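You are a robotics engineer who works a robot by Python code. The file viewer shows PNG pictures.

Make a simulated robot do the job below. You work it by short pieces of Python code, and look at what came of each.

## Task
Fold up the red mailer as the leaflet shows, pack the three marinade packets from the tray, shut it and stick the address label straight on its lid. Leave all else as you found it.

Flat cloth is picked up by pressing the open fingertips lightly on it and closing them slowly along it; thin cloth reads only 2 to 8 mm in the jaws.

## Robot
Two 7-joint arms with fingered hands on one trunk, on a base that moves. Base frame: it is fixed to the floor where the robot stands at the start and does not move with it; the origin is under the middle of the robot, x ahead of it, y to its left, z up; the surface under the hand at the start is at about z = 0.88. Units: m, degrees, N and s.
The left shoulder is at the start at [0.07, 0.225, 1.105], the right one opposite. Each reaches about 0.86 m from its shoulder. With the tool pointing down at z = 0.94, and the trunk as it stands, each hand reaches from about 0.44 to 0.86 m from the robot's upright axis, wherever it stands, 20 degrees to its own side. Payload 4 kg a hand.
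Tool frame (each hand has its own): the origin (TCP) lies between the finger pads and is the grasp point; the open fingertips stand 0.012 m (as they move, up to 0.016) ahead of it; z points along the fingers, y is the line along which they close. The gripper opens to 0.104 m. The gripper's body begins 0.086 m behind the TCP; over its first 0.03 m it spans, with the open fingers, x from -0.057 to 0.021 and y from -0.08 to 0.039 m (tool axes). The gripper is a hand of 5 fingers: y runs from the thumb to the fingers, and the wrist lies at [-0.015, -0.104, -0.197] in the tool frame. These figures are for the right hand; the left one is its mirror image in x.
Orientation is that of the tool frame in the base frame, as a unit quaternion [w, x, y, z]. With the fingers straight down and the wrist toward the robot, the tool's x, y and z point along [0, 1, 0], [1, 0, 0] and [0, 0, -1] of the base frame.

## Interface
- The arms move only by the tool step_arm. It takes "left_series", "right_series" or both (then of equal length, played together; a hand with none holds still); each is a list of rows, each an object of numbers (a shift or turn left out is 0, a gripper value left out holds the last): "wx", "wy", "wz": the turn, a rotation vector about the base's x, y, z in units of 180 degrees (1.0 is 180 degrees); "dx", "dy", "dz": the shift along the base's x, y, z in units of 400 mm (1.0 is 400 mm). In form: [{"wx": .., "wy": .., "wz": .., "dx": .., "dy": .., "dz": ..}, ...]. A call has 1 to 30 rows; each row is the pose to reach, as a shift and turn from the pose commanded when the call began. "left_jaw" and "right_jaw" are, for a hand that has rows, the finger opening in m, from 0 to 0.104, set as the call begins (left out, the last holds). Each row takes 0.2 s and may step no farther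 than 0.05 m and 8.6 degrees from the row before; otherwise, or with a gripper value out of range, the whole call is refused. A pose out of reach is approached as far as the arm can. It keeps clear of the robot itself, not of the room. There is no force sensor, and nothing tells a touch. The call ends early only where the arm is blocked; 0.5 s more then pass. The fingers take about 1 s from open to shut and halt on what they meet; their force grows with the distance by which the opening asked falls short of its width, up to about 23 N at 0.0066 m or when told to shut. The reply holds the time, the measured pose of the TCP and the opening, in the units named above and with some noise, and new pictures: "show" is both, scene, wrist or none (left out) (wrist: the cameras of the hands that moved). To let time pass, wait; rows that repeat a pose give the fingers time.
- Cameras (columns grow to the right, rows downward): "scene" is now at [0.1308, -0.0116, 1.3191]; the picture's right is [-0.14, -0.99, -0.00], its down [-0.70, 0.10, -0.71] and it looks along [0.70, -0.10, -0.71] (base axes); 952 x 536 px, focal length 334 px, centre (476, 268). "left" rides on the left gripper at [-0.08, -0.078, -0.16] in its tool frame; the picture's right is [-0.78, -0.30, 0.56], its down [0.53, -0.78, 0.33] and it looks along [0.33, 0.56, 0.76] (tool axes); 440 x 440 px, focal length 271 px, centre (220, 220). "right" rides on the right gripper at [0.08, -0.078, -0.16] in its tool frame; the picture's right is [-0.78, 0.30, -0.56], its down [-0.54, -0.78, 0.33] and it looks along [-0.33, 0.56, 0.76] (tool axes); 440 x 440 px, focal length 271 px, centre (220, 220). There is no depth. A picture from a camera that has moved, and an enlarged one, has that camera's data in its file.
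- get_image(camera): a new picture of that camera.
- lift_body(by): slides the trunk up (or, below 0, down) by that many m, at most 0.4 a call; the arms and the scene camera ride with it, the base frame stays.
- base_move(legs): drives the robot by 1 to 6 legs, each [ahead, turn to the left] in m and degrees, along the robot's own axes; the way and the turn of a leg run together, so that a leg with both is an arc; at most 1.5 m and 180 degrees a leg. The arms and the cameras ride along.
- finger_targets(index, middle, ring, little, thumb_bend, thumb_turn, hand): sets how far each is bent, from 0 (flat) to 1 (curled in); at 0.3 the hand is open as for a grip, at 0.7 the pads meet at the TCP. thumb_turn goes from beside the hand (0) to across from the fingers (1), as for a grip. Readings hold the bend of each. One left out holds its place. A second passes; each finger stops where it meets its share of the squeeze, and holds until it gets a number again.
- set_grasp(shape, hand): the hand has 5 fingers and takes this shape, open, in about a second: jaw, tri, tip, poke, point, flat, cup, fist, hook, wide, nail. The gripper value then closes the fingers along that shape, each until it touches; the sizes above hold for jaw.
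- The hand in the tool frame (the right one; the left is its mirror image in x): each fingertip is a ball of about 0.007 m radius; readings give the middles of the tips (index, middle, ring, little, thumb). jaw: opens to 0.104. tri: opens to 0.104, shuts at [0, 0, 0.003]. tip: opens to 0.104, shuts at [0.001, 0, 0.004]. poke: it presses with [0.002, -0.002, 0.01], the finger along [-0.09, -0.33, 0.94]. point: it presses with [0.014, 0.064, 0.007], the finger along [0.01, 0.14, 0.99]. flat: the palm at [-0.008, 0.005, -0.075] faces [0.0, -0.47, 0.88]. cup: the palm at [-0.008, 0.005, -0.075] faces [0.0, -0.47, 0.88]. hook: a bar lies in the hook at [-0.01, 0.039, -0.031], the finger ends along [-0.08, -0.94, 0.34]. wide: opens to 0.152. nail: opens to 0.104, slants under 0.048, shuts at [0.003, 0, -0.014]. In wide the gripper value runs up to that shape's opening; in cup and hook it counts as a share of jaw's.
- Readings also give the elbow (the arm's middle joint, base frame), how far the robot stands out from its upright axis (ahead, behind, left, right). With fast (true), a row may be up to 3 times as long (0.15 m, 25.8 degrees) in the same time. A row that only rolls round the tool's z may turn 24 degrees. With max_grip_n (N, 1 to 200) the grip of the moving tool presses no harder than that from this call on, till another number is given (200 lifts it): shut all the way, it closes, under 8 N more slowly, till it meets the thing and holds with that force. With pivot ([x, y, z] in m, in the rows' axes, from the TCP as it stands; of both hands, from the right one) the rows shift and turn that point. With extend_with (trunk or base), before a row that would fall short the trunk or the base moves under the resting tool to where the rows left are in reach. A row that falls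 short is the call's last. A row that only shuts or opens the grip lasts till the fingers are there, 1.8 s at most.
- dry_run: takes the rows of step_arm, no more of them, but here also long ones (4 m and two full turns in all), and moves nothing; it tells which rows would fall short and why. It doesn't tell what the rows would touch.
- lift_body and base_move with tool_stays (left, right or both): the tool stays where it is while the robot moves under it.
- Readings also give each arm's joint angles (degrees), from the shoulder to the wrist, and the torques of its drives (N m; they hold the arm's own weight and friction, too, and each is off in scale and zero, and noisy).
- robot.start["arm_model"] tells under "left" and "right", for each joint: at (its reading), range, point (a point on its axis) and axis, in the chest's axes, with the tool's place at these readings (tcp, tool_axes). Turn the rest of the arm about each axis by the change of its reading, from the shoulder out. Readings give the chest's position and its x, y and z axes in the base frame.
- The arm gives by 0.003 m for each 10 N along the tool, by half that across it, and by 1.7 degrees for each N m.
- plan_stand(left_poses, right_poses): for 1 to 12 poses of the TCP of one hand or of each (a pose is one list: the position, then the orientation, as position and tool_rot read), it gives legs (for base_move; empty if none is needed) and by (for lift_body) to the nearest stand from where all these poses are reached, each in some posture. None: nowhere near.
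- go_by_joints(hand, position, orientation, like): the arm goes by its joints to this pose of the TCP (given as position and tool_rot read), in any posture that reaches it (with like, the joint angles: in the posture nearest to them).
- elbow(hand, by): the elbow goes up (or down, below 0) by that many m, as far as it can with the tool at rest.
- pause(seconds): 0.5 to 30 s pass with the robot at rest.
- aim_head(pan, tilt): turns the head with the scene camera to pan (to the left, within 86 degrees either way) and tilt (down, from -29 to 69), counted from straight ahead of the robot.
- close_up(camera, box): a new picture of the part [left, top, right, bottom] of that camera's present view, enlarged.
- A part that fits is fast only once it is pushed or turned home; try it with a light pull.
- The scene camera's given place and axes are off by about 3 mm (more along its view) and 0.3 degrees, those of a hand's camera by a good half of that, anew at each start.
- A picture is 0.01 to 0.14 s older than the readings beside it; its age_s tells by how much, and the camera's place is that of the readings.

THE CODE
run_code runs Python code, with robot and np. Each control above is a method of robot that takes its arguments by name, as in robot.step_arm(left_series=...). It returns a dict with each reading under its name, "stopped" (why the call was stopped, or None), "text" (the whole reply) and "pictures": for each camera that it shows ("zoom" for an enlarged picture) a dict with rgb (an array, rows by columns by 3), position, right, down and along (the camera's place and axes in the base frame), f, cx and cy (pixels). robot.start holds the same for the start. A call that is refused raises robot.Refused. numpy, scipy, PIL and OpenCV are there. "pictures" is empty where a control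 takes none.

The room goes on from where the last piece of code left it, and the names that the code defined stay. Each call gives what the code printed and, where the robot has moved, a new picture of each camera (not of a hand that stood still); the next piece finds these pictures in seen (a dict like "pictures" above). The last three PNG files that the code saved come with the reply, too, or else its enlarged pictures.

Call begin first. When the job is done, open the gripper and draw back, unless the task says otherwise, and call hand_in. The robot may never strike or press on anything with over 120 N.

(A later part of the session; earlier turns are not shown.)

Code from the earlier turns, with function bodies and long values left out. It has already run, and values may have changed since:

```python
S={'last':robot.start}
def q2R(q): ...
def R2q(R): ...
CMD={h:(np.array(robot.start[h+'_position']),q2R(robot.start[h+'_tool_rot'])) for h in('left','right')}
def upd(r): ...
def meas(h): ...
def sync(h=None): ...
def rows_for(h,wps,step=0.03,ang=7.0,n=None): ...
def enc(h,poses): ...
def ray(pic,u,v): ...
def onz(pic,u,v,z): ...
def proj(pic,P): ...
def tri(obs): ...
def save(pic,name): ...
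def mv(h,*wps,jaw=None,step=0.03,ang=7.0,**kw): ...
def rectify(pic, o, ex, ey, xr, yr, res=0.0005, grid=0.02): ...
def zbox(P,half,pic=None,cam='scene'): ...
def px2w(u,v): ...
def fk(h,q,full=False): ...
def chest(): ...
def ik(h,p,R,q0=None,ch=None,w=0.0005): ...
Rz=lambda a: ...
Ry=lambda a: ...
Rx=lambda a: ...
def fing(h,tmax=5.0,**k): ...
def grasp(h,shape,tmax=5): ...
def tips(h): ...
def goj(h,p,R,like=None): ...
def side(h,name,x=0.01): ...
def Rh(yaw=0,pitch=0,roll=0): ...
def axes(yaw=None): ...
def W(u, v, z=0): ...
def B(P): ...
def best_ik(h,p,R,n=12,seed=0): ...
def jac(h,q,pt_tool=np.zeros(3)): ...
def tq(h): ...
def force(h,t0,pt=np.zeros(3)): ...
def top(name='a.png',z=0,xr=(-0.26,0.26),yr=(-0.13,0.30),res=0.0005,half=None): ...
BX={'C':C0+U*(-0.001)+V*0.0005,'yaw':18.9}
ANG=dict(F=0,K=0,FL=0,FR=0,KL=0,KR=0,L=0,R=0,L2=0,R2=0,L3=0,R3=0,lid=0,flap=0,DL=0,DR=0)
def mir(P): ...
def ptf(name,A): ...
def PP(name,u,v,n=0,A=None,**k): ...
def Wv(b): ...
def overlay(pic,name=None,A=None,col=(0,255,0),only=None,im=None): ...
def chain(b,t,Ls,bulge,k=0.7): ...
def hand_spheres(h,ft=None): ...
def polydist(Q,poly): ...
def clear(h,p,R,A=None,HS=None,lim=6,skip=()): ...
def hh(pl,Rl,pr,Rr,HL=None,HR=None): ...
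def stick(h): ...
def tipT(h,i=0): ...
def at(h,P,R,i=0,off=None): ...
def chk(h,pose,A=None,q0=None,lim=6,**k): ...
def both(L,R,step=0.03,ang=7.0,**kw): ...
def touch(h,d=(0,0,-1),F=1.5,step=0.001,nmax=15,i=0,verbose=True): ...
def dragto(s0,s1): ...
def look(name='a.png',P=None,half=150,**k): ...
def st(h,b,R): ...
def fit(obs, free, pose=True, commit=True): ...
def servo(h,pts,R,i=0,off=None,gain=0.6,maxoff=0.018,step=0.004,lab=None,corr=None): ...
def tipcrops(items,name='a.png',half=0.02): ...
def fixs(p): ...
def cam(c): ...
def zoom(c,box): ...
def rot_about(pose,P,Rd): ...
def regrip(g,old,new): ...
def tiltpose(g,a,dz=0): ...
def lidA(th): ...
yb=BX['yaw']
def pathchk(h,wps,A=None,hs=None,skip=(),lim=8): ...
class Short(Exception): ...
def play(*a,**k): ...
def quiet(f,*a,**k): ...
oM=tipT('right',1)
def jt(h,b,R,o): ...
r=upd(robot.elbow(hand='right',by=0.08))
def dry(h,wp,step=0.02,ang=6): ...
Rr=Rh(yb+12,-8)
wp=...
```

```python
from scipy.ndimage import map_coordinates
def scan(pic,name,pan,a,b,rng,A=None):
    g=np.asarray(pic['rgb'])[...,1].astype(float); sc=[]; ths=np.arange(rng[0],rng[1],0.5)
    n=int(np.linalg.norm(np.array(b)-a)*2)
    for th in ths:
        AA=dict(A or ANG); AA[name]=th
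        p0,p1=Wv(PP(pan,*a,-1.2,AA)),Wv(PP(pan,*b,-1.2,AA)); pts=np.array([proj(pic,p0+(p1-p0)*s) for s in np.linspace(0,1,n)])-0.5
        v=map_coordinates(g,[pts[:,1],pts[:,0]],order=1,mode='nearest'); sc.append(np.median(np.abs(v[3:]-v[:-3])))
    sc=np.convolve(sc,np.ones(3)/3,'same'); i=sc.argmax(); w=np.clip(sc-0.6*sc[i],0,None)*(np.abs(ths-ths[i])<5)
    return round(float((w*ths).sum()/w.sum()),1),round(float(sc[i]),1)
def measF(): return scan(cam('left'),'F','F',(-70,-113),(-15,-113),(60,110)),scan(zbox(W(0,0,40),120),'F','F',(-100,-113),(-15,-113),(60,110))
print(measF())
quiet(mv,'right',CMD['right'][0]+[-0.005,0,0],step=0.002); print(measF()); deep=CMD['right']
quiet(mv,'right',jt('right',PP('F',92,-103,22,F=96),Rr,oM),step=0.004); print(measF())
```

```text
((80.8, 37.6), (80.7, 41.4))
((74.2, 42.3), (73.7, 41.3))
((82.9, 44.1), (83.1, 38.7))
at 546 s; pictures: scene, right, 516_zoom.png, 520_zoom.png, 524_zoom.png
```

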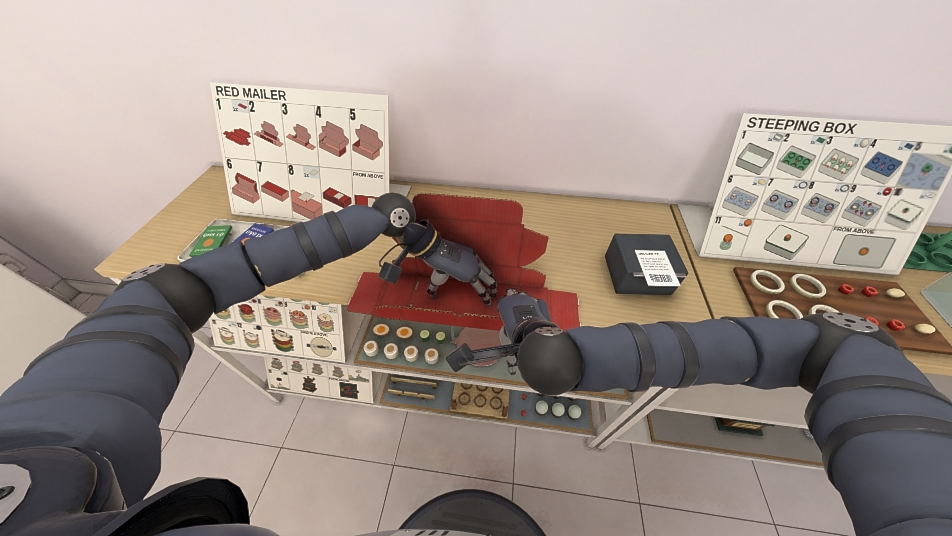

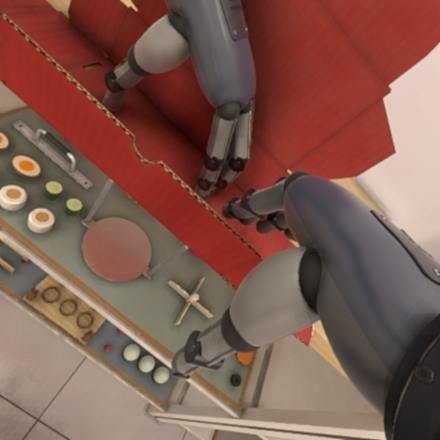

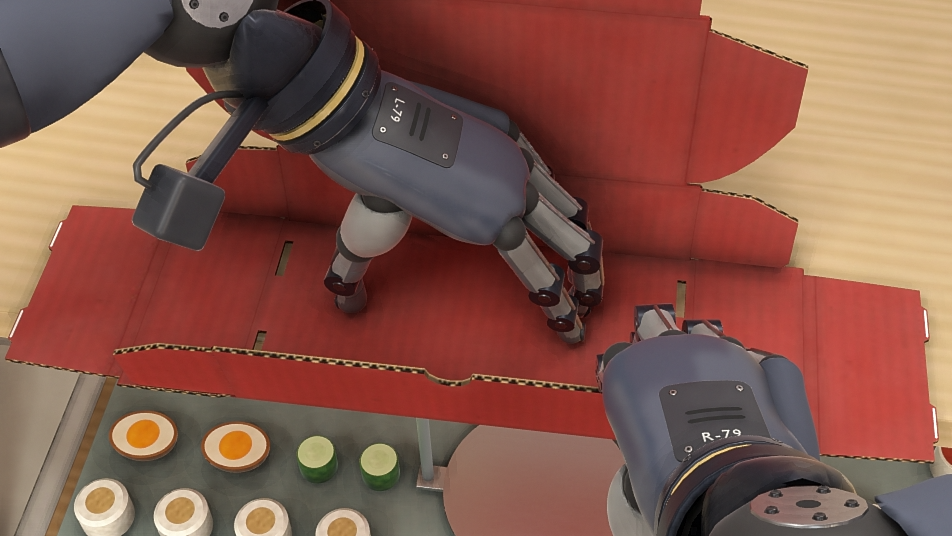

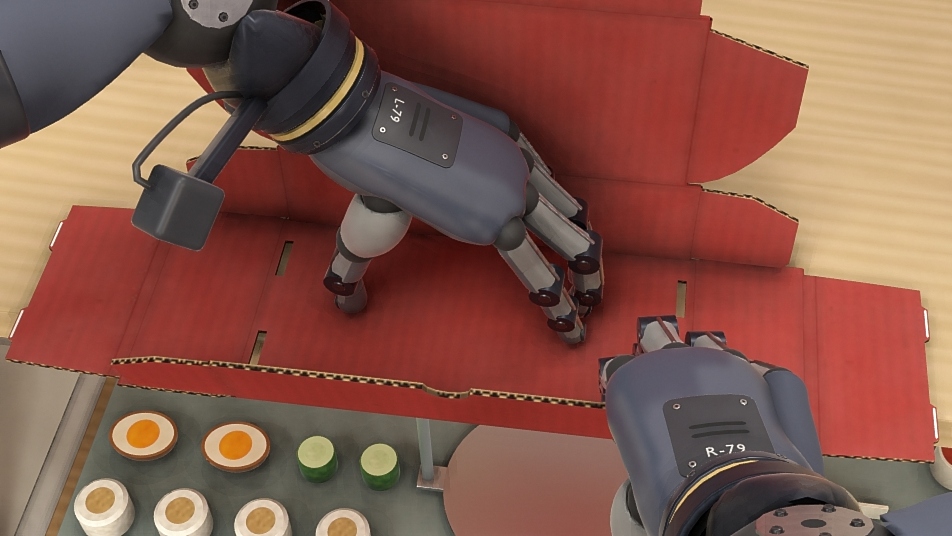

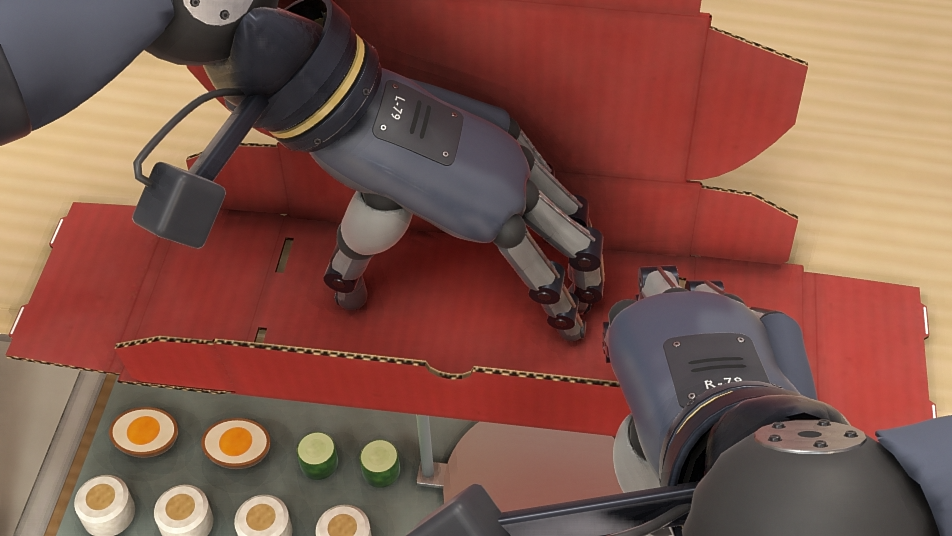

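```python
def tiny(): save(np.zeros((8,8,3)),'t.png')
ANG['F']=83
Rp=Rh(yb+8,-45)
wp=[jt('right',(92,-35,80),Rr,oM),jt('right',(130,-75,90),Rh(yb+18,-15),oM),jt('right',(120,-92,50),Rh(yb+18,-38),oM),jt('right',PP('F',50,-100,-22,F=83),Rp,oM)]
pathchk('right',wp); assert dry('right',wp)
mv('right',*wp,step=0.015,ang=5)
def pushF(ths):
    servo('right',[PP('F',50,-100,-9.5,F=t) for t in ths],Rp,i=1,off=oM,lab=ths,gain=0.5,maxoff=0.01)
    print('held',scan(cam('left'),'F','F',(-70,-113),(-15,-113),(100,130)))
    quiet(mv,'right',*[jt('right',PP('F',50,-100,n,F=t),Rp,oM) for t,n in[(105,-9.5),(95,-10),(85,-14),(83,-22)]],step=0.006)
    print('rest',measF())
pushF([86,97,106,112,116]); tiny()
```

```text
right path {}
every row is in reach
STOPPED/SHORT ['right hand out of reach, approached as far as the arm can: row 7 (row 7: joint 4 at its end (1 is at the shoulder); short by 0.005 m and 1.0 degrees)']
right: err(mm) [  0.5 -91.4  76.2] ang 31.4 w 0.1029 q [  65   39 -100  144    6  -89   88]
Traceback (most recent call last):
  File "code71", line 7, in <module>
    mv('right',*wp,step=0.015,ang=5)
    ~~^^^^^^^^^^^^^^^^^^^^^^^^^^^^^^
  File "code3", line 31, in mv
    return play(L=P,lj=jaw,**kw) if h=='left' else play(R=P,rj=jaw,**kw)
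                                                   ~~~~^^^^^^^^^^^^^^^^^
  File "code63", line 6, in play
    if r['stopped']: raise Short(r['stopped'])
                     ^^^^^^^^^^^^^^^^^^^^^^^^^
Short: short
at 550 s; pictures: scene, right
```

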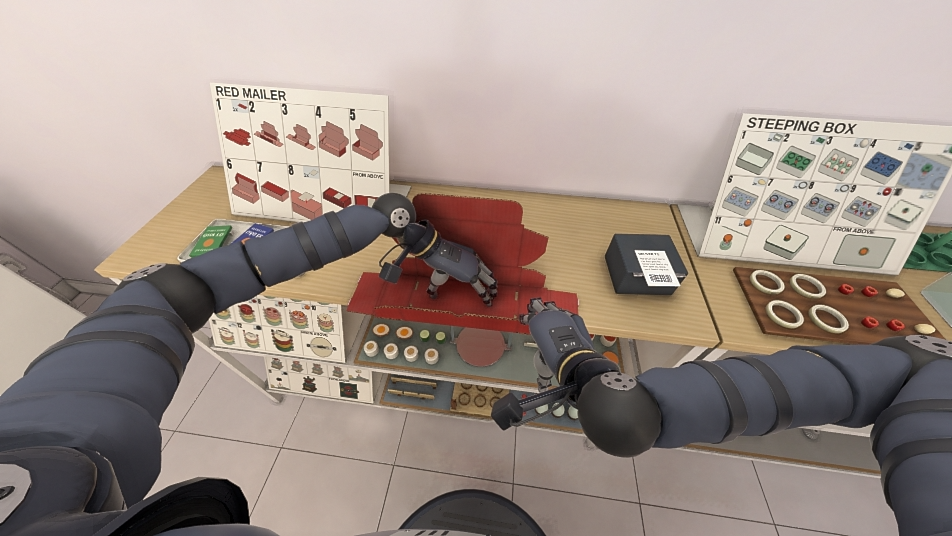

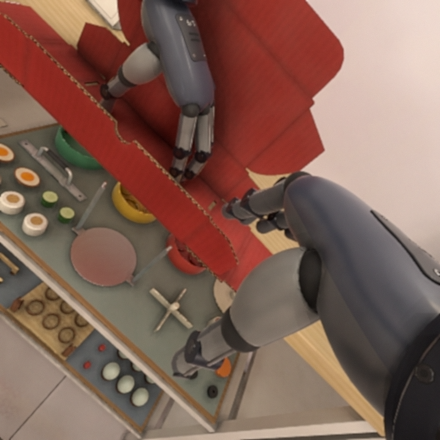

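```python
print(B(tips('right')))
wp=[jt('right',(110,-80,80),Rh(yb+14,-32),oM),jt('right',(85,-92,50),Rh(yb+10,-42),oM),jt('right',PP('F',50,-100,-22,F=83),Rp,oM)]
pathchk('right',wp); assert dry('right',wp)
mv('right',*wp,step=0.015,ang=5)
def pushF(ths):
    servo('right',[PP('F',50,-100,-9.5,F=t) for t in ths],Rp,i=1,off=oM,lab=ths,gain=0.5,maxoff=0.01)
    print('held',scan(cam('left'),'F','F',(-70,-113),(-15,-113),(100,130)))
    quiet(mv,'right',*[jt('right',PP('F',50,-100,n,F=t),Rp,oM) for t,n in[(105,-9.5),(95,-10),(85,-14),(83,-22)]],step=0.006)
    print('rest',measF())
pushF([86,97,106,112,116]); tiny()
```

```text
[[ 115.2  -79.4   88.2]
 [ 130.3  -70.8   88.1]
 [ 146.4  -64.4   92.2]
 [ 163.5  -69.8  110.2]
 [ 154.5 -184.1   59.9]]
right path {}
every row is in reach
right: err(mm) [-1.5  2.8 -2.5] ang 0.4 w 0.1029 q [  39   16 -110  114  -50 -100   96]
86 tip [ 48.5 -69.2  41.4] err [1.5 0.7 1.3] F [-1.3 -0.1  0.3]
97 tip [ 50.9 -60.8  44.4] err [-0.9  0.7 -0.1] F [-4.  -0.7  0.9]
106 tip [ 50.3 -54.2  43.3] err [-0.3  1.2  1.1] F [-3.8 -1.   0.4]
112 tip [ 48.3 -47.7  43.4] err [ 1.7 -0.6  0.5] F [-5.7 -1.   0.6]
116 tip [ 47.4 -44.8  42.9] err [ 2.6 -0.5  0.3] F [-5.7 -0.9  0.4]
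held (118.1, 28.0)
rest ((93.6, 41.8), (93.4, 35.8))
at 562 s; pictures: scene, right, t.png
```

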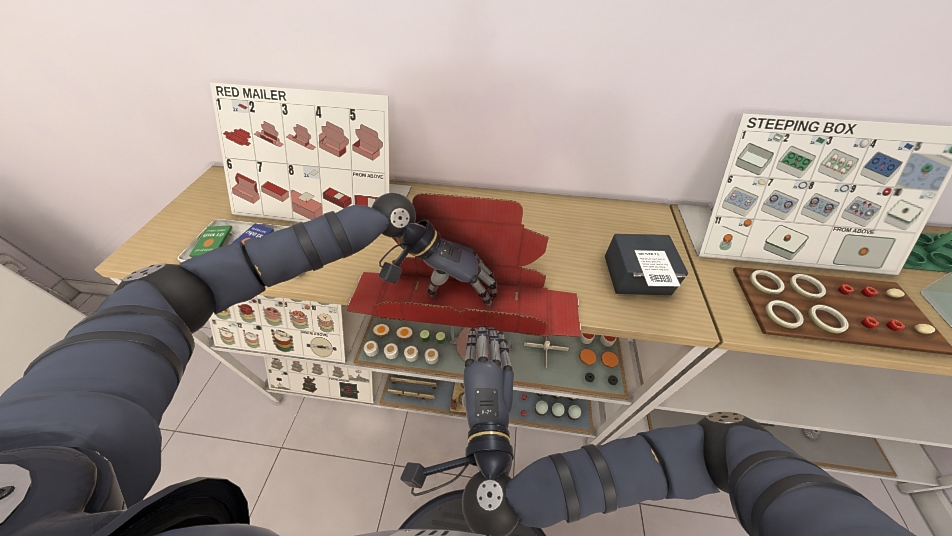

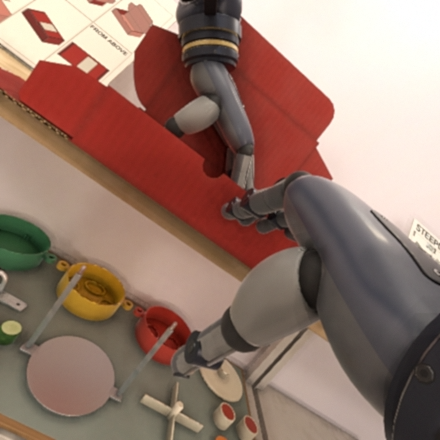

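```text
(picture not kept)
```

```python
ANG['F']=93.5
wp=[jt('right',(85,-92,55),Rh(yb+10,-42),oM),jt('right',(100,-75,85),Rh(yb+12,-30),oM),jt('right',(92,-33,80),Rr,oM),jt('right',PP('F',92,-103,21,F=93.5),Rr,oM)]
pathchk('right',wp); assert dry('right',wp)
mv('right',*wp,step=0.015,ang=5); start=CMD['right']
for k in range(14):
    a=scan(cam('left'),'F','F',(-70,-113),(-15,-113),(60,110))[0]; print(a,end=' ')
    if a<82.0: break
    quiet(mv,'right',CMD['right'][0]+[-(0.004 if a>88 else 0.0015),0,0])
quiet(mv,'right',start,step=0.004); print(measF()); tiny()
```

```text
right path {'F': ('idx2', -1.8)}
every row is in reach
right: err(mm) [-0.2  1.3 -1.3] ang 0.3 w 0.103 q [ 51  27 -83 128  11 -92  77]
89.6 86.2 86.0 85.9 87.3 87.1 82.3 82.3 82.4 83.5 78.7 ((82.4, 45.6), (83.0, 37.7))
at 580 s; pictures: scene, right, t.png
```

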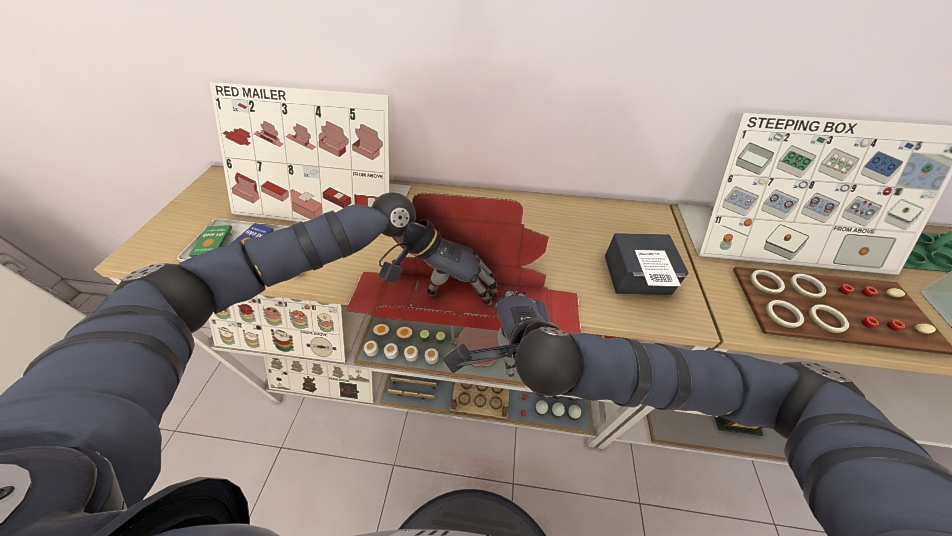

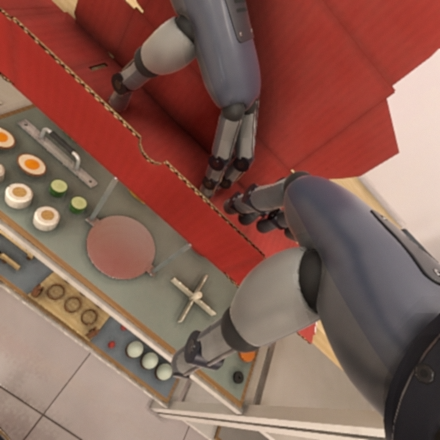

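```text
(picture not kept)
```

```python
ANG['F']=82.5
wp=[jt('right',(92,-35,82),Rr,oM),jt('right',(150,-30,100),Rh(50,-8),oM),jt('right',(190,-30,100),Rh(70,-3),oM)]
pathchk('right',wp); assert dry('right',wp); mv('right',*wp,step=0.02)
r=stick('right'); print(r['right_fingertips'][0])
Rs=Rh(yb+70,-3)
wp=[st('right',(150,-95,80),Rs),st('right',PP('F',100,-100,-22,F=82.5),Rs)]
pathchk('right',wp); assert dry('right',wp); mv('right',*wp,step=0.015); start=CMD['right']
for th in [84,88,90,91,92,93,94]:
    quiet(mv,'right',st('right',PP('F',100,-100,-9.5,F=th),Rs),step=0.003)
    a=scan(cam('left'),'F','F',(-70,-113),(-15,-113),(60,110))[0]; print(th,a)
    if a>88.5: break
quiet(mv,'right',start,step=0.004); print(measF()); tiny()
q=None
for th,yaw in [(0,72),(30,80),(60,88),(90,90),(120,90)]:
    ps=st('right',PP('FR',146,-82,-9.5,F=89,FR=th),Rh(yb+yaw,0)); print(th,hh(*meas('left'),*ps)); q=chk('right',ps,dict(F=89,FR=th),q0=q)
for th,yaw in [(0,100),(30,95),(60,90),(90,90),(120,90)]:
    ps=st('right',PP('KR',146,82,-9.5,KR=th),Rh(yb+yaw,0)); print(th,hh(*meas('left'),*ps)); q=chk('right',ps,dict(F=89,KR=th),q0=q)
```

```text
right path {}
every row is in reach
right: err(mm) [-1.7  2.1 -1.2] ang 0.4 w 0.1026 q [ 70  62 -80 117  92 -49 -21]
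[0.0123, 0.0981, -0.0264]
right path {}
every row is in reach
right: err(mm) [-1.9  2.6  0.4] ang 0.4 w 0.047 q [ 58  57 -86 120  69 -40  -8]
84 82.4
88 84.8
90 86.7
91 86.9
92 90.3
((90.2, 42.1), (90.5, 35.8))
0 (102.8, 'idx3', 'idx3')
right ik 0.0 0.0 [ 60.  60. -86. 114.  82. -41. -25.] marg 30.0 {'FR': ('idx3', 2.6)}
30 (93.1, 'idx3', 'idx3')
right ik 0.0 0.0 [ 61.  55. -83. 104.  94. -48. -43.] marg 40.0 {'FR': ('idx3', 3.8)}
60 (77.8, 'idx3', 'idx3')
right ik 0.0 0.0 [ 62.  48. -81.  93. 101. -55. -56.] marg 51.0 {'FR': ('idx3', 4.5)}
90 (59.1, 'idx3', 'idx3')
right ik 0.0 0.0 [ 63.  44. -81.  90. 102. -56. -57.] marg 54.0 {'FR': ('idx3', 4.8)}
120 (40.9, 'idx3', 'idx3')
right ik 0.0 0.0 [ 63.  42. -82.  90. 100. -55. -54.] marg 54.0 {'FR': ('idx3', 4.1)}
0 (87.5, 'rng3', 'idx3')
right ik 0.0 0.0 [ 67.  26. -76.  49. 110. -75. -87.] marg 40.0 {'KR': ('idx3', 1.5), 'disp': ('th1', 16.3)}
30 (82.2, 'rng3', 'idx3')
right ik 0.0 0.0 [ 65.  34. -76.  64. 108. -68. -76.] marg 47.0 {'KR': ('idx3', 3.0), 'disp': ('th1', 14.8)}
60 (69.5, 'mid2', 'idx3')
right ik 0.0 0.0 [ 63.  39. -77.  76. 105. -62. -66.] marg 53.0 {'KR': ('idx3', 4.2), 'disp': ('th1', 23.3)}
90 (51.3, 'mid2', 'idx3')
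right ik 0.0 0.0 [ 63.  39. -78.  79. 103. -60. -62.] marg 55.0 {'KR': ('idx3', 4.8)}
120 (31.9, 'mid2', 'idx3')
right ik 0.0 0.0 [ 64.  36. -79.  79. 102. -59. -60.] marg 56.0 {'KR': ('idx3', 4.4)}
at 606 s; pictures: scene, right, t.png
```

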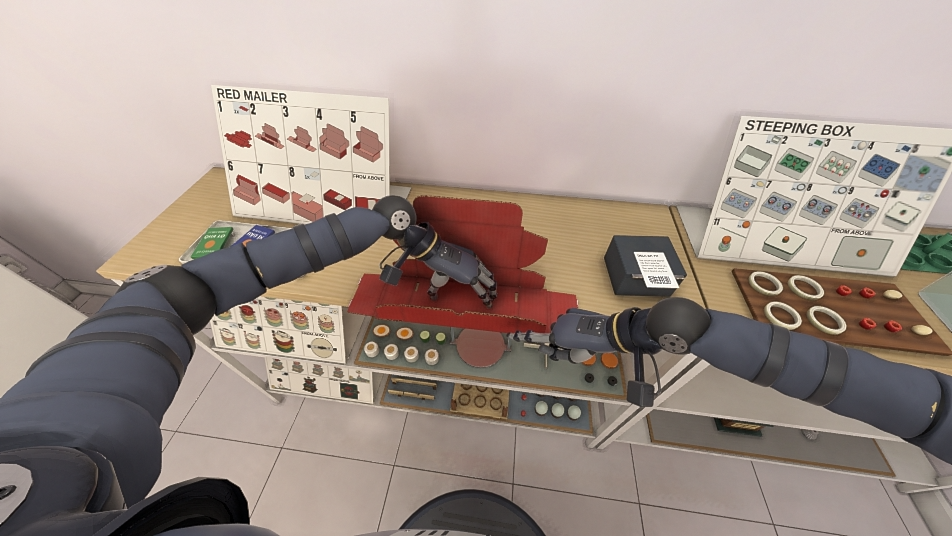

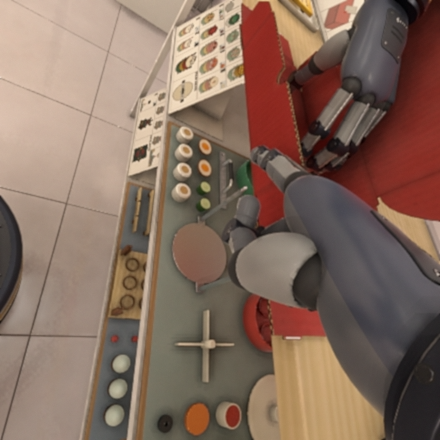

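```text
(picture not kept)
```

```python
ANG['F']=90
def ear_pts(name,ths,n=-9.5,r=146):
    su=1 if name[1]=='R' else -1; sv=-1 if name[0]=='F' else 1
    return [PP(name,su*r,sv*82,n,**{name:t}) for t in ths]
def ear_R(name,ths):
    su=1 if name[1]=='R' else -1
    return [Rh(BX['yaw']+su*float(np.interp(t,[0,60],[72,88] if name[0]=='F' else [100,90])),5) for t in ths]
def meas_ear(name,pic=None,rng=(50,130)):
    su=1 if name[1]=='R' else -1; sv=-1 if name[0]=='F' else 1
    pic=pic or zbox(W(su*110,0,30),60)
    return scan(pic,name,name,(su*137,sv*108.5),(su*160,sv*95.5),rng),scan(pic,name,name,(su*116,sv*110),(su*135,sv*109),rng),pic
def fold_ear(name,ths):
    h='right' if name[1]=='R' else 'left'
    servo(h,ear_pts(name,ths),ear_R(name,ths),lab=ths,gain=0.4,maxoff=0.008)
    back=[ths[-1]-12,ths[-1]-24,ths[-1]-36]
    quiet(mv,h,*[st(h,b,R) for b,R in zip(ear_pts(name,back),ear_R(name,back))],step=0.003)
    su=1 if name[1]=='R' else -1
    quiet(mv,h,CMD[h][0]+axes()[0]*su*0.025,step=0.008)
wp=[st('right',ear_pts('FR',[0],-20)[0],ear_R('FR',[0])[0])]
pathchk('right',wp); mv('right',*wp,step=0.01)
fold_ear('FR',[0,20,40,60,80,95,107,115])
a,b,z=meas_ear('FR'); print(a,b); ANG['FR']=a[0]; overlay(z,'a.png');
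```

```text
right path {}
right: err(mm) [ 0.4  1.7 -0.8] ang 0.2 w 0.046 q [ 63  59 -87 117  78 -48 -18]
0 tip [146.9 -67.7  21.2] err [-0.9  2.2  4.3] F [-0.4  0.  -0.3]
20 tip [148.7 -52.6  24.1] err [-1.7  0.2  1.4] F [-1.2  0.8 -1. ]
40 tip [137.3 -45.2  30.7] err [ 6.3  5.4 -5.2] F [-0.4  0.4 -2.1]
60 tip [136.8 -30.1  24.3] err [-0.8  1.   1.2] F [-0.8  2.1 -4.2]
80 tip [128.5 -18.2  20.3] err [-3.3 -3.5  5.2] F [-0.3  2.8 -4.9]
95 tip [119.2 -16.5  23.4] err [-3.4 -2.3  2.1] F [-0.2  2.1 -3.9]
107 tip [106.3 -17.4  26.8] err [ 1.6 -0.9 -1.3] F [-0.3  2.  -4.2]
115 tip [ 96.2 -24.7  34. ] err [ 6.5  5.8 -8.5] F [ 1.   1.4 -3.5]
(81.8, 28.2) (82.0, 46.7)
at 625 s; pictures: scene, right, a.png
```

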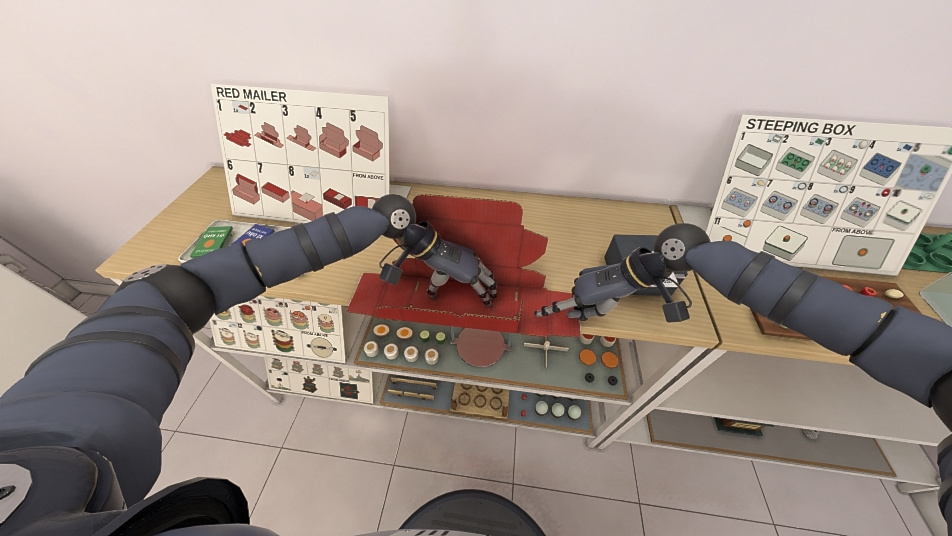

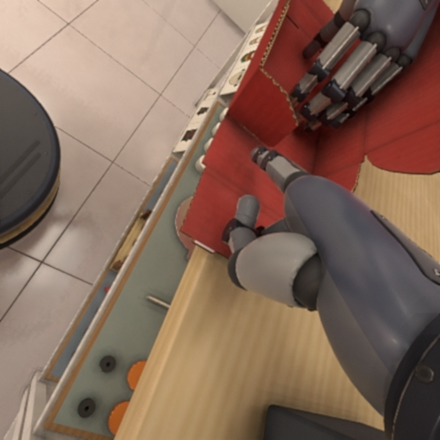

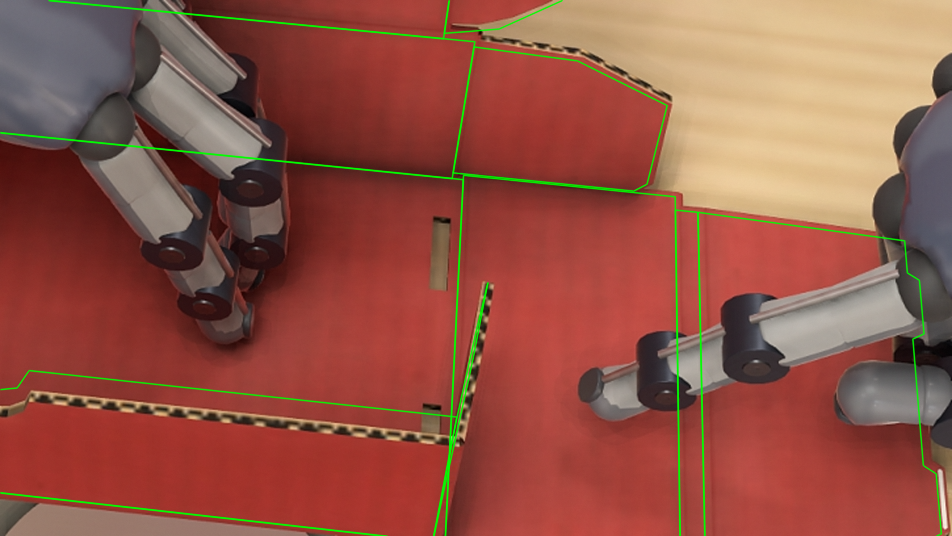

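```python
ANG['F']=85
fold_ear('FR',[85,100,112,120,125])
ANG['F']=measF()[1][0]
a,b,z=meas_ear('FR'); print(ANG['F'],a,b); ANG['FR']=a[0]; overlay(z,'a.png')
ANG['K']=87
wp=[st('right',(185,10,45),Rh(yb+92,5)),st('right',(185,78,45),Rh(yb+98,5)),st('right',ear_pts('KR',[0],-19)[0],ear_R('KR',[0])[0])]
pathchk('right',wp); assert dry('right',wp)
```

```text
85 tip [124.5 -23.7  24.3] err [-2.4  0.8  4.2] F [-0.5 -0.3 -0. ]
100 tip [110.6 -21.6  31.1] err [ 1.9  0.8 -2.4] F [-0.4 -0.8  0. ]
112 tip [103.  -19.5  30.3] err [ 1.6 -1.5 -1.6] F [-0.1 -1.1  0.2]
120 tip [102.6 -20.4  23.7] err [-3.1 -1.6  4.9] F [-0.2 -1.5  0.4]
125 tip [100.8 -25.3  22.2] err [-4.5  2.2  6.3] F [-0.1 -0.9  0.6]
84.3 (89.1, 39.5) (91.0, 61.4)
right path {'disp': ('mid2', -3.4)}
every row is in reach
at 639 s; pictures: scene, right, a.png
```

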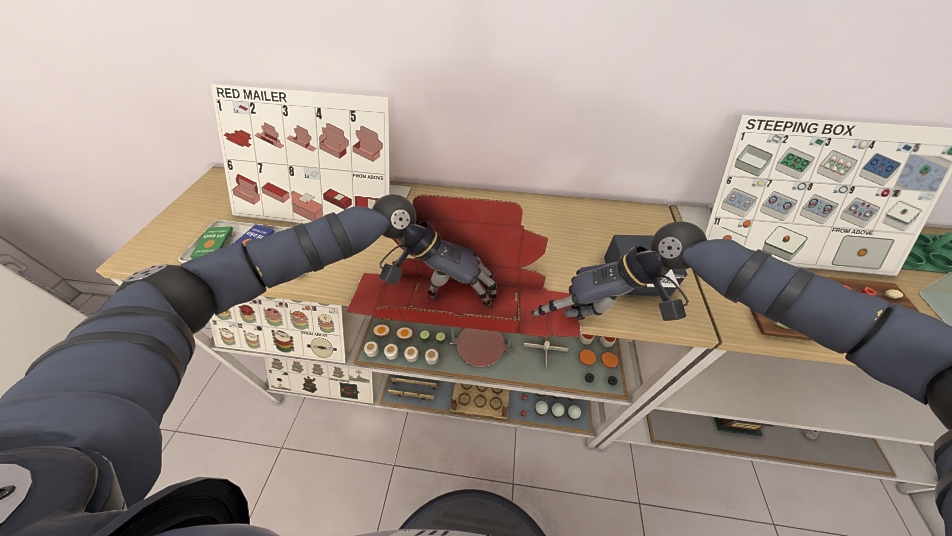

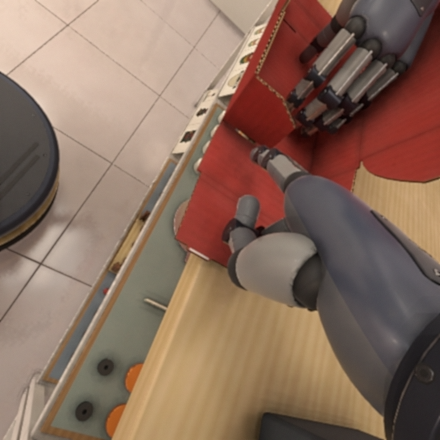

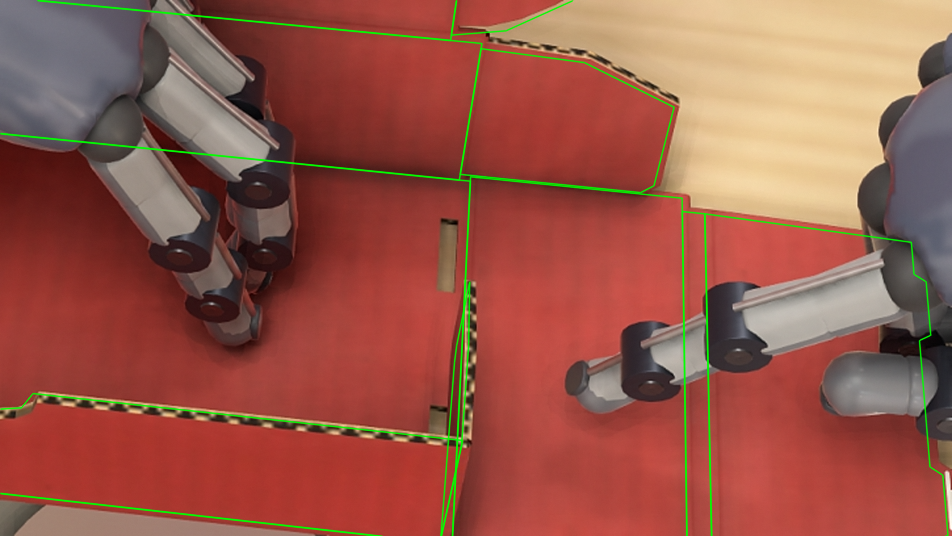

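```python
wp=[st('right',(160,0,45),Rh(yb+92,12)),st('right',(176,45,48),Rh(yb+95,18)),st('right',(176,76,48),Rh(yb+98,18)),st('right',(155,76,35),Rh(yb+100,10)),st('right',ear_pts('KR',[0],-19)[0],ear_R('KR',[0])[0])]
res=pathchk('right',wp); assert dry('right',wp) and res.get('disp',(0,99))[1]>8
mv('right',*wp,step=0.012)
fold_ear('KR',[0,20,40,60,80,95,107,115,120])
z=zbox(W(110,0,40),70)
ANG['K']=scan(z,'K','DR',(104,213),(146,199),(70,100))[0]
a,b,z=meas_ear('KR',z); print(ANG['K'],a,b); ANG['KR']=a[0]; overlay(z,'a.png');
```

```text
right path {'disp': ('th1', 23.2)}
every row is in reach
right: err(mm) [-0.7  2.8 -0.8] ang 0.3 w 0.0458 q [ 70  24 -78  48 107 -75 -84]
0 tip [150.1  65.7  21.6] err [-4.1  1.1  3.4] F [0. 0. 0.]
20 tip [145.   54.9  22.9] err [ 2.  -1.1  2.8] F [ 1.1 -0.1 -0.2]
40 tip [138.9  39.9  32.3] err [ 4.7  1.3 -6. ] F [-0.4 -1.4  0.8]
60 tip [141.9  38.3  19.8] err [-5.9 -7.8  7.1] F [-0.6 -1.3  1.7]
80 tip [128.9  16.6  26.2] err [-3.7  6.5  1.1] F [-0.4 -1.9  2. ]
95 tip [119.2  16.3  24.9] err [-3.4  3.9  2.5] F [-0.5 -1.7  1.2]
107 tip [108.6  19.   24.4] err [-0.7  0.7  3. ] F [-0.8 -2.6  2.4]
115 tip [95.6 26.4 34. ] err [ 7.1 -6.1 -6.6] F [-1.1 -1.5  0.9]
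120 tip [105.   22.8  23.7] err [-5.5 -1.7  3.7] F [-0.8 -1.5  1.6]
96.7 (85.7, 8.0) (79.1, 26.4)
at 660 s; pictures: scene, right, a.png
```

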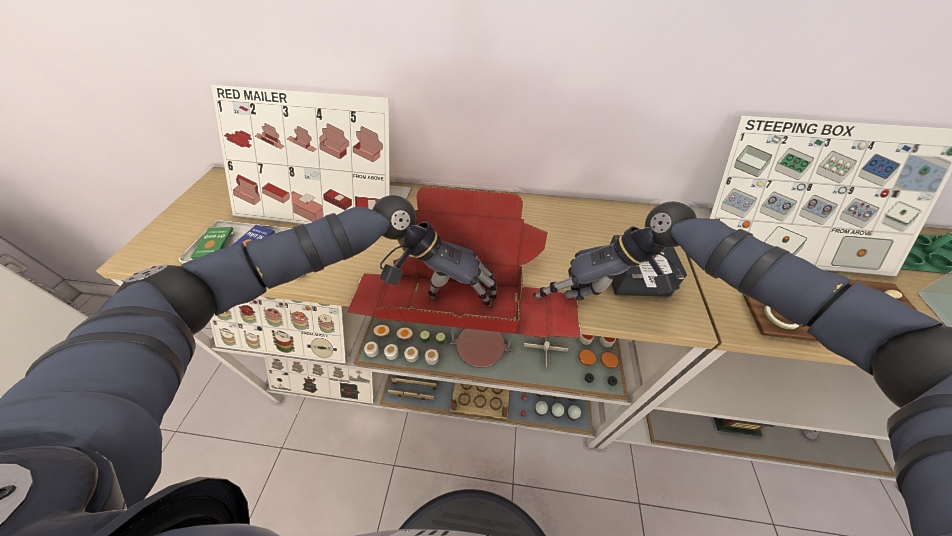

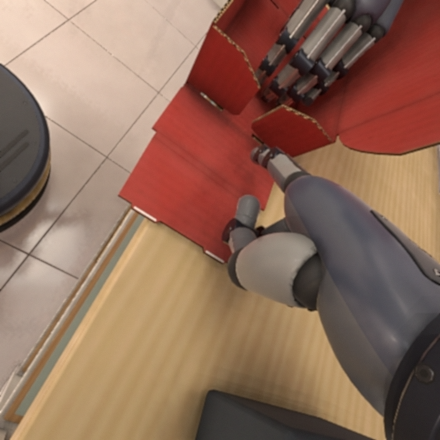

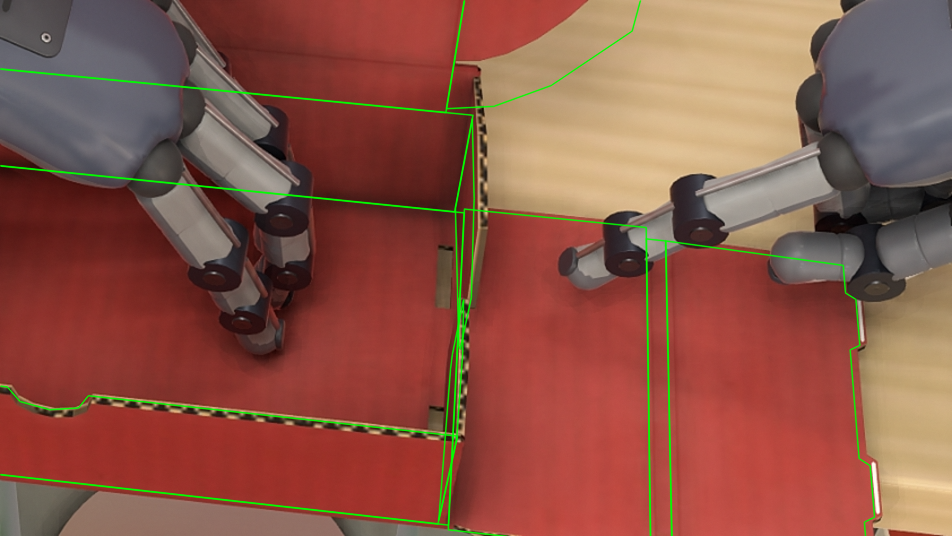

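```python
def measK():
    z=zbox(W(0,40,90),150); return scan(z,'K','flap',(-60,271),(70,271),(65,100)),z
k,z=measK(); ANG['K']=k[0]; print(k)
a,b,z2=meas_ear('KR'); print(a,b); ANG['KR']=b[0]; overlay(z2,'a.png'); overlay(z,'b.png');
```

```text
(80.1, 18.1)
(84.4, 43.1) (86.0, 54.4)
at 663 s; pictures: a.png, b.png
```

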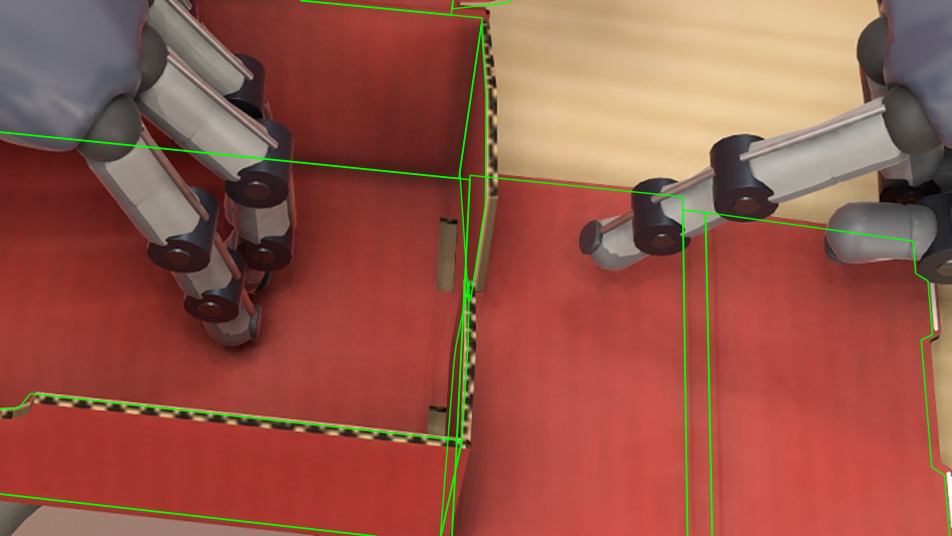

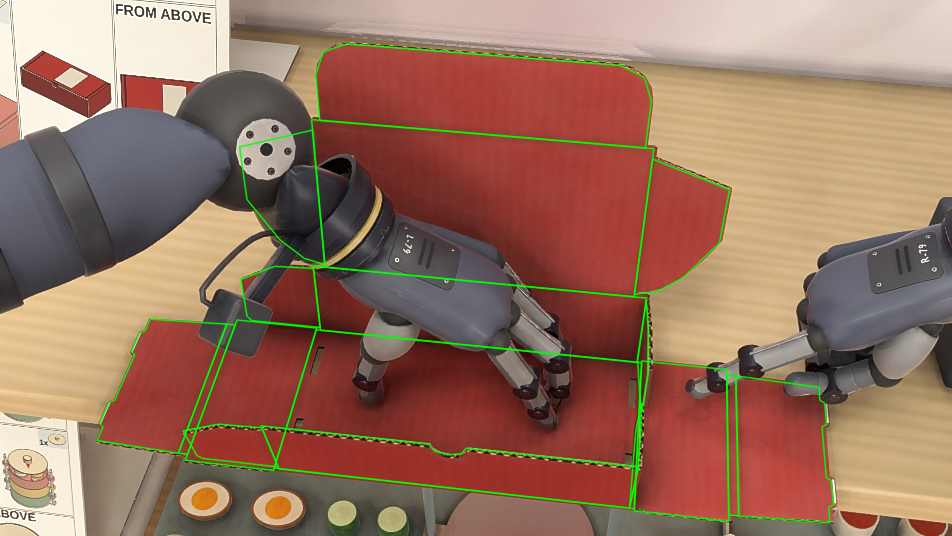

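```python
fold_ear('KR',[85,100,112,120,125])
k,z=measK(); ANG['K']=k[0]; a,b,z2=meas_ear('KR'); print(k,a,b); ANG['KR']=b[0]
mv('right',CMD['right'][0]+[-0.01,-0.01,0.03],(W(250,-15,130),Rh(90+yb,0)),step=0.02)
mv('left',W(-5,-3,20),step=0.004)
wp=[W(-5,-12,100),W(-190,-25,130),(W(-260,-25,130),Rh(-85,0))]
pathchk('left',wp); assert dry('left',wp); mv('left',*wp,step=0.02)
r=grasp('right','jaw'); r=mv('right',CMD['right'][0],jaw=0.104); stick('left')
z=zbox(W(0,20,60),150); overlay(z,'a.png');
```

```text
85 tip [124.3  24.7  29.4] err [-2.2  0.8  1.8] F [-0.4  0.1 -0.1]
100 tip [113.3  24.7  27.4] err [-0.8 -1.3  4.2] F [-0.3 -0.9  0.4]
112 tip [105.2  21.6  31.1] err [-0.6  2.   0.4] F [-0.3 -0.8  0.4]
120 tip [100.9  24.9  29.7] err [-1.4 -0.2  1.7] F [-0.3 -1.5  0.5]
125 tip [91.9 26.7 38.7] err [ 4.4 -1.1 -7.5] F [-1.  -0.4 -0.5]
(79.5, 17.8) (91.3, 40.2) (92.6, 51.5)
right: err(mm) [-0.4  2.5  1. ] ang 0.4 w 0.0481 q [ 75  52 -76  99 109 -69 -50]
left: err(mm) [-1.1  0.9  0.6] ang 0.3 w 0.0982 q [ 59  40 -71  92  94 -61 -48]
left path {}
every row is in reach
left: err(mm) [-0.   1.6  1.1] ang 0.3 w 0.0981 q [ 60  70 -58  91 115 -79 -69]
right: err(mm) [0.1 2.2 0.2] ang 0.5 w 0.0955 q [ 75  52 -76  99 109 -68 -50]
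at 696 s; pictures: scene, right, left, a.png
```

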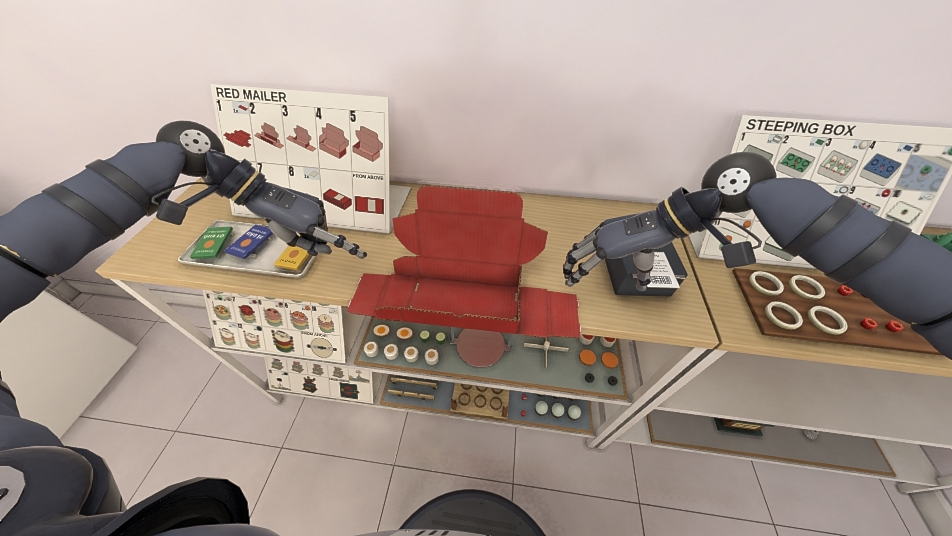

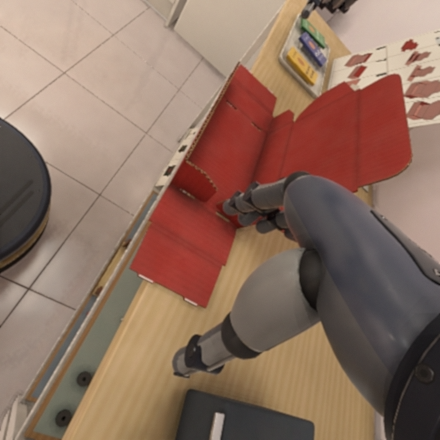

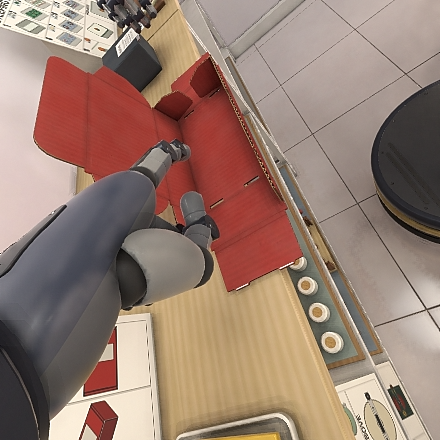

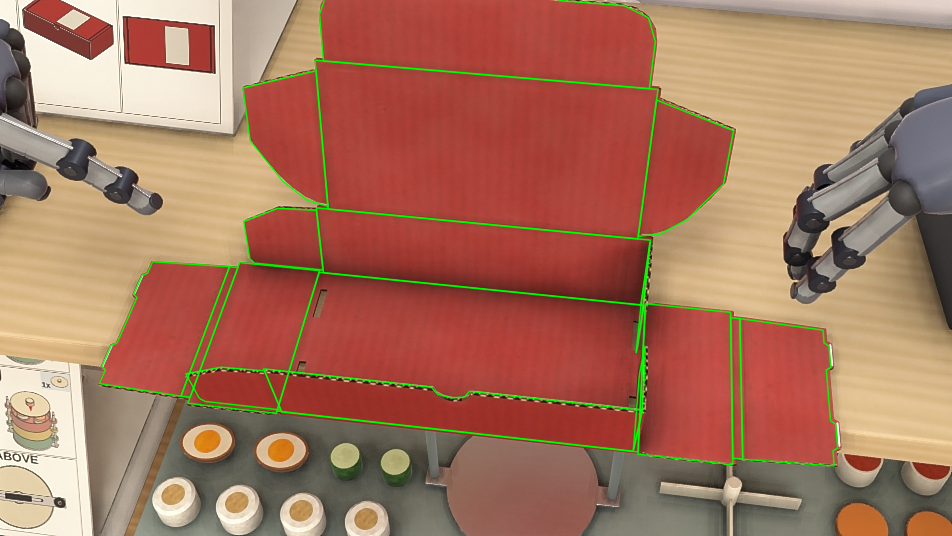

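```python
def pin(h,u=None,v=-9,zs=(10,6,3.5)):
    s=1 if h=='right' else -1; u=s*5 if u is None else u
    Rp=Rh(s*90+BX['yaw'],-1)
    wp=[(W(s*150,v-10,max(125,B(CMD[h][0])[2])),Rp),(W(u,v-4,105),Rp),(W(u,v,17),Rp)]
    res=pathchk(h,wp); assert dry(h,wp) and all(d>-1 for k,(n,d) in res.items() if k not in('base','table')); mv(h,*wp,step=0.02)
    t0=tq(h)
    for z in zs:
        quiet(mv,h,W(u,v,z),step=0.002); print(z,B(meas(h)[0]),force(h,t0).round(1))
pin('right')
wp=[st('left',(-170,-85,90),ear_R('FL',[0])[0]),st('left',ear_pts('FL',[0],-20)[0],ear_R('FL',[0])[0])]
pathchk('left',wp); assert dry('left',wp); mv('left',*wp,step=0.015)
fold_ear('FL',[0,20,40,60,80,95,107,115,121])
ANG['F']=scan(zbox(W(0,0,40),120),'F','F',(-100,-113),(-15,-113),(60,110))[0]
a,b,z=meas_ear('FL'); print(ANG['F'],a,b); ANG['FL']=a[0]; overlay(z,'a.png');
```

```text
right path {'base': ('mid3', 6.1)}
every row is in reach
right: err(mm) [ 2.   1.9 -0.2] ang 0.4 w 0.0955 q [ 69  16 -86  81  90 -51 -33]
10 [ 2.8 -9.  11.3] [ 0.4 -0.1  2.6]
6 [ 2.2 -9.7 10.7] [ 0.3 -2.   9. ]
3.5 [ 3.1 -9.8 11. ] [ 1.  -2.3 10.4]
left path {}
every row is in reach
left: err(mm) [-0.4  1.5  0.7] ang 0.4 w 0.045 q [ 43  79 -66 108 103 -50 -56]
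0 tip [-150.9  -69.6   22.8] err [4.9 1.6 1.6] F [-0.5  0.6  0. ]
20 tip [-145.9  -57.4   28.1] err [-1.1  2.4 -2.4] F [-1.4  1.4 -0.3]
40 tip [-142.8  -36.1   30.6] err [-0.8 -6.4 -3.6] F [-1.5  0.7 -1.4]
60 tip [-139.6  -36.1   24.6] err [3.6 4.2 3.4] F [-0.1 -0.1 -2.2]
80 tip [-136.7  -29.4   21. ] err [11.5  4.9  7.8] F [-0.2  0.7 -1.4]
95 tip [-111.   -25.8   32.8] err [-4.8  4.2 -3.7] F [ 0.4  0.9 -2.3]
107 tip [-104.7  -21.9   31.3] err [-3.2  0.8 -2.2] F [ 0.9  0.7 -2.8]
115 tip [-104.4  -16.1   28.3] err [ 1.7 -5.6  0.8] F [ 0.4  1.2 -2.2]
121 tip [-101.1  -12.    25.2] err [  2.3 -10.6   3.8] F [-0.1  0.7 -2.2]
85.6 (81.4, 47.6) (84.9, 45.7)
at 726 s; pictures: scene, right, left, a.png
```

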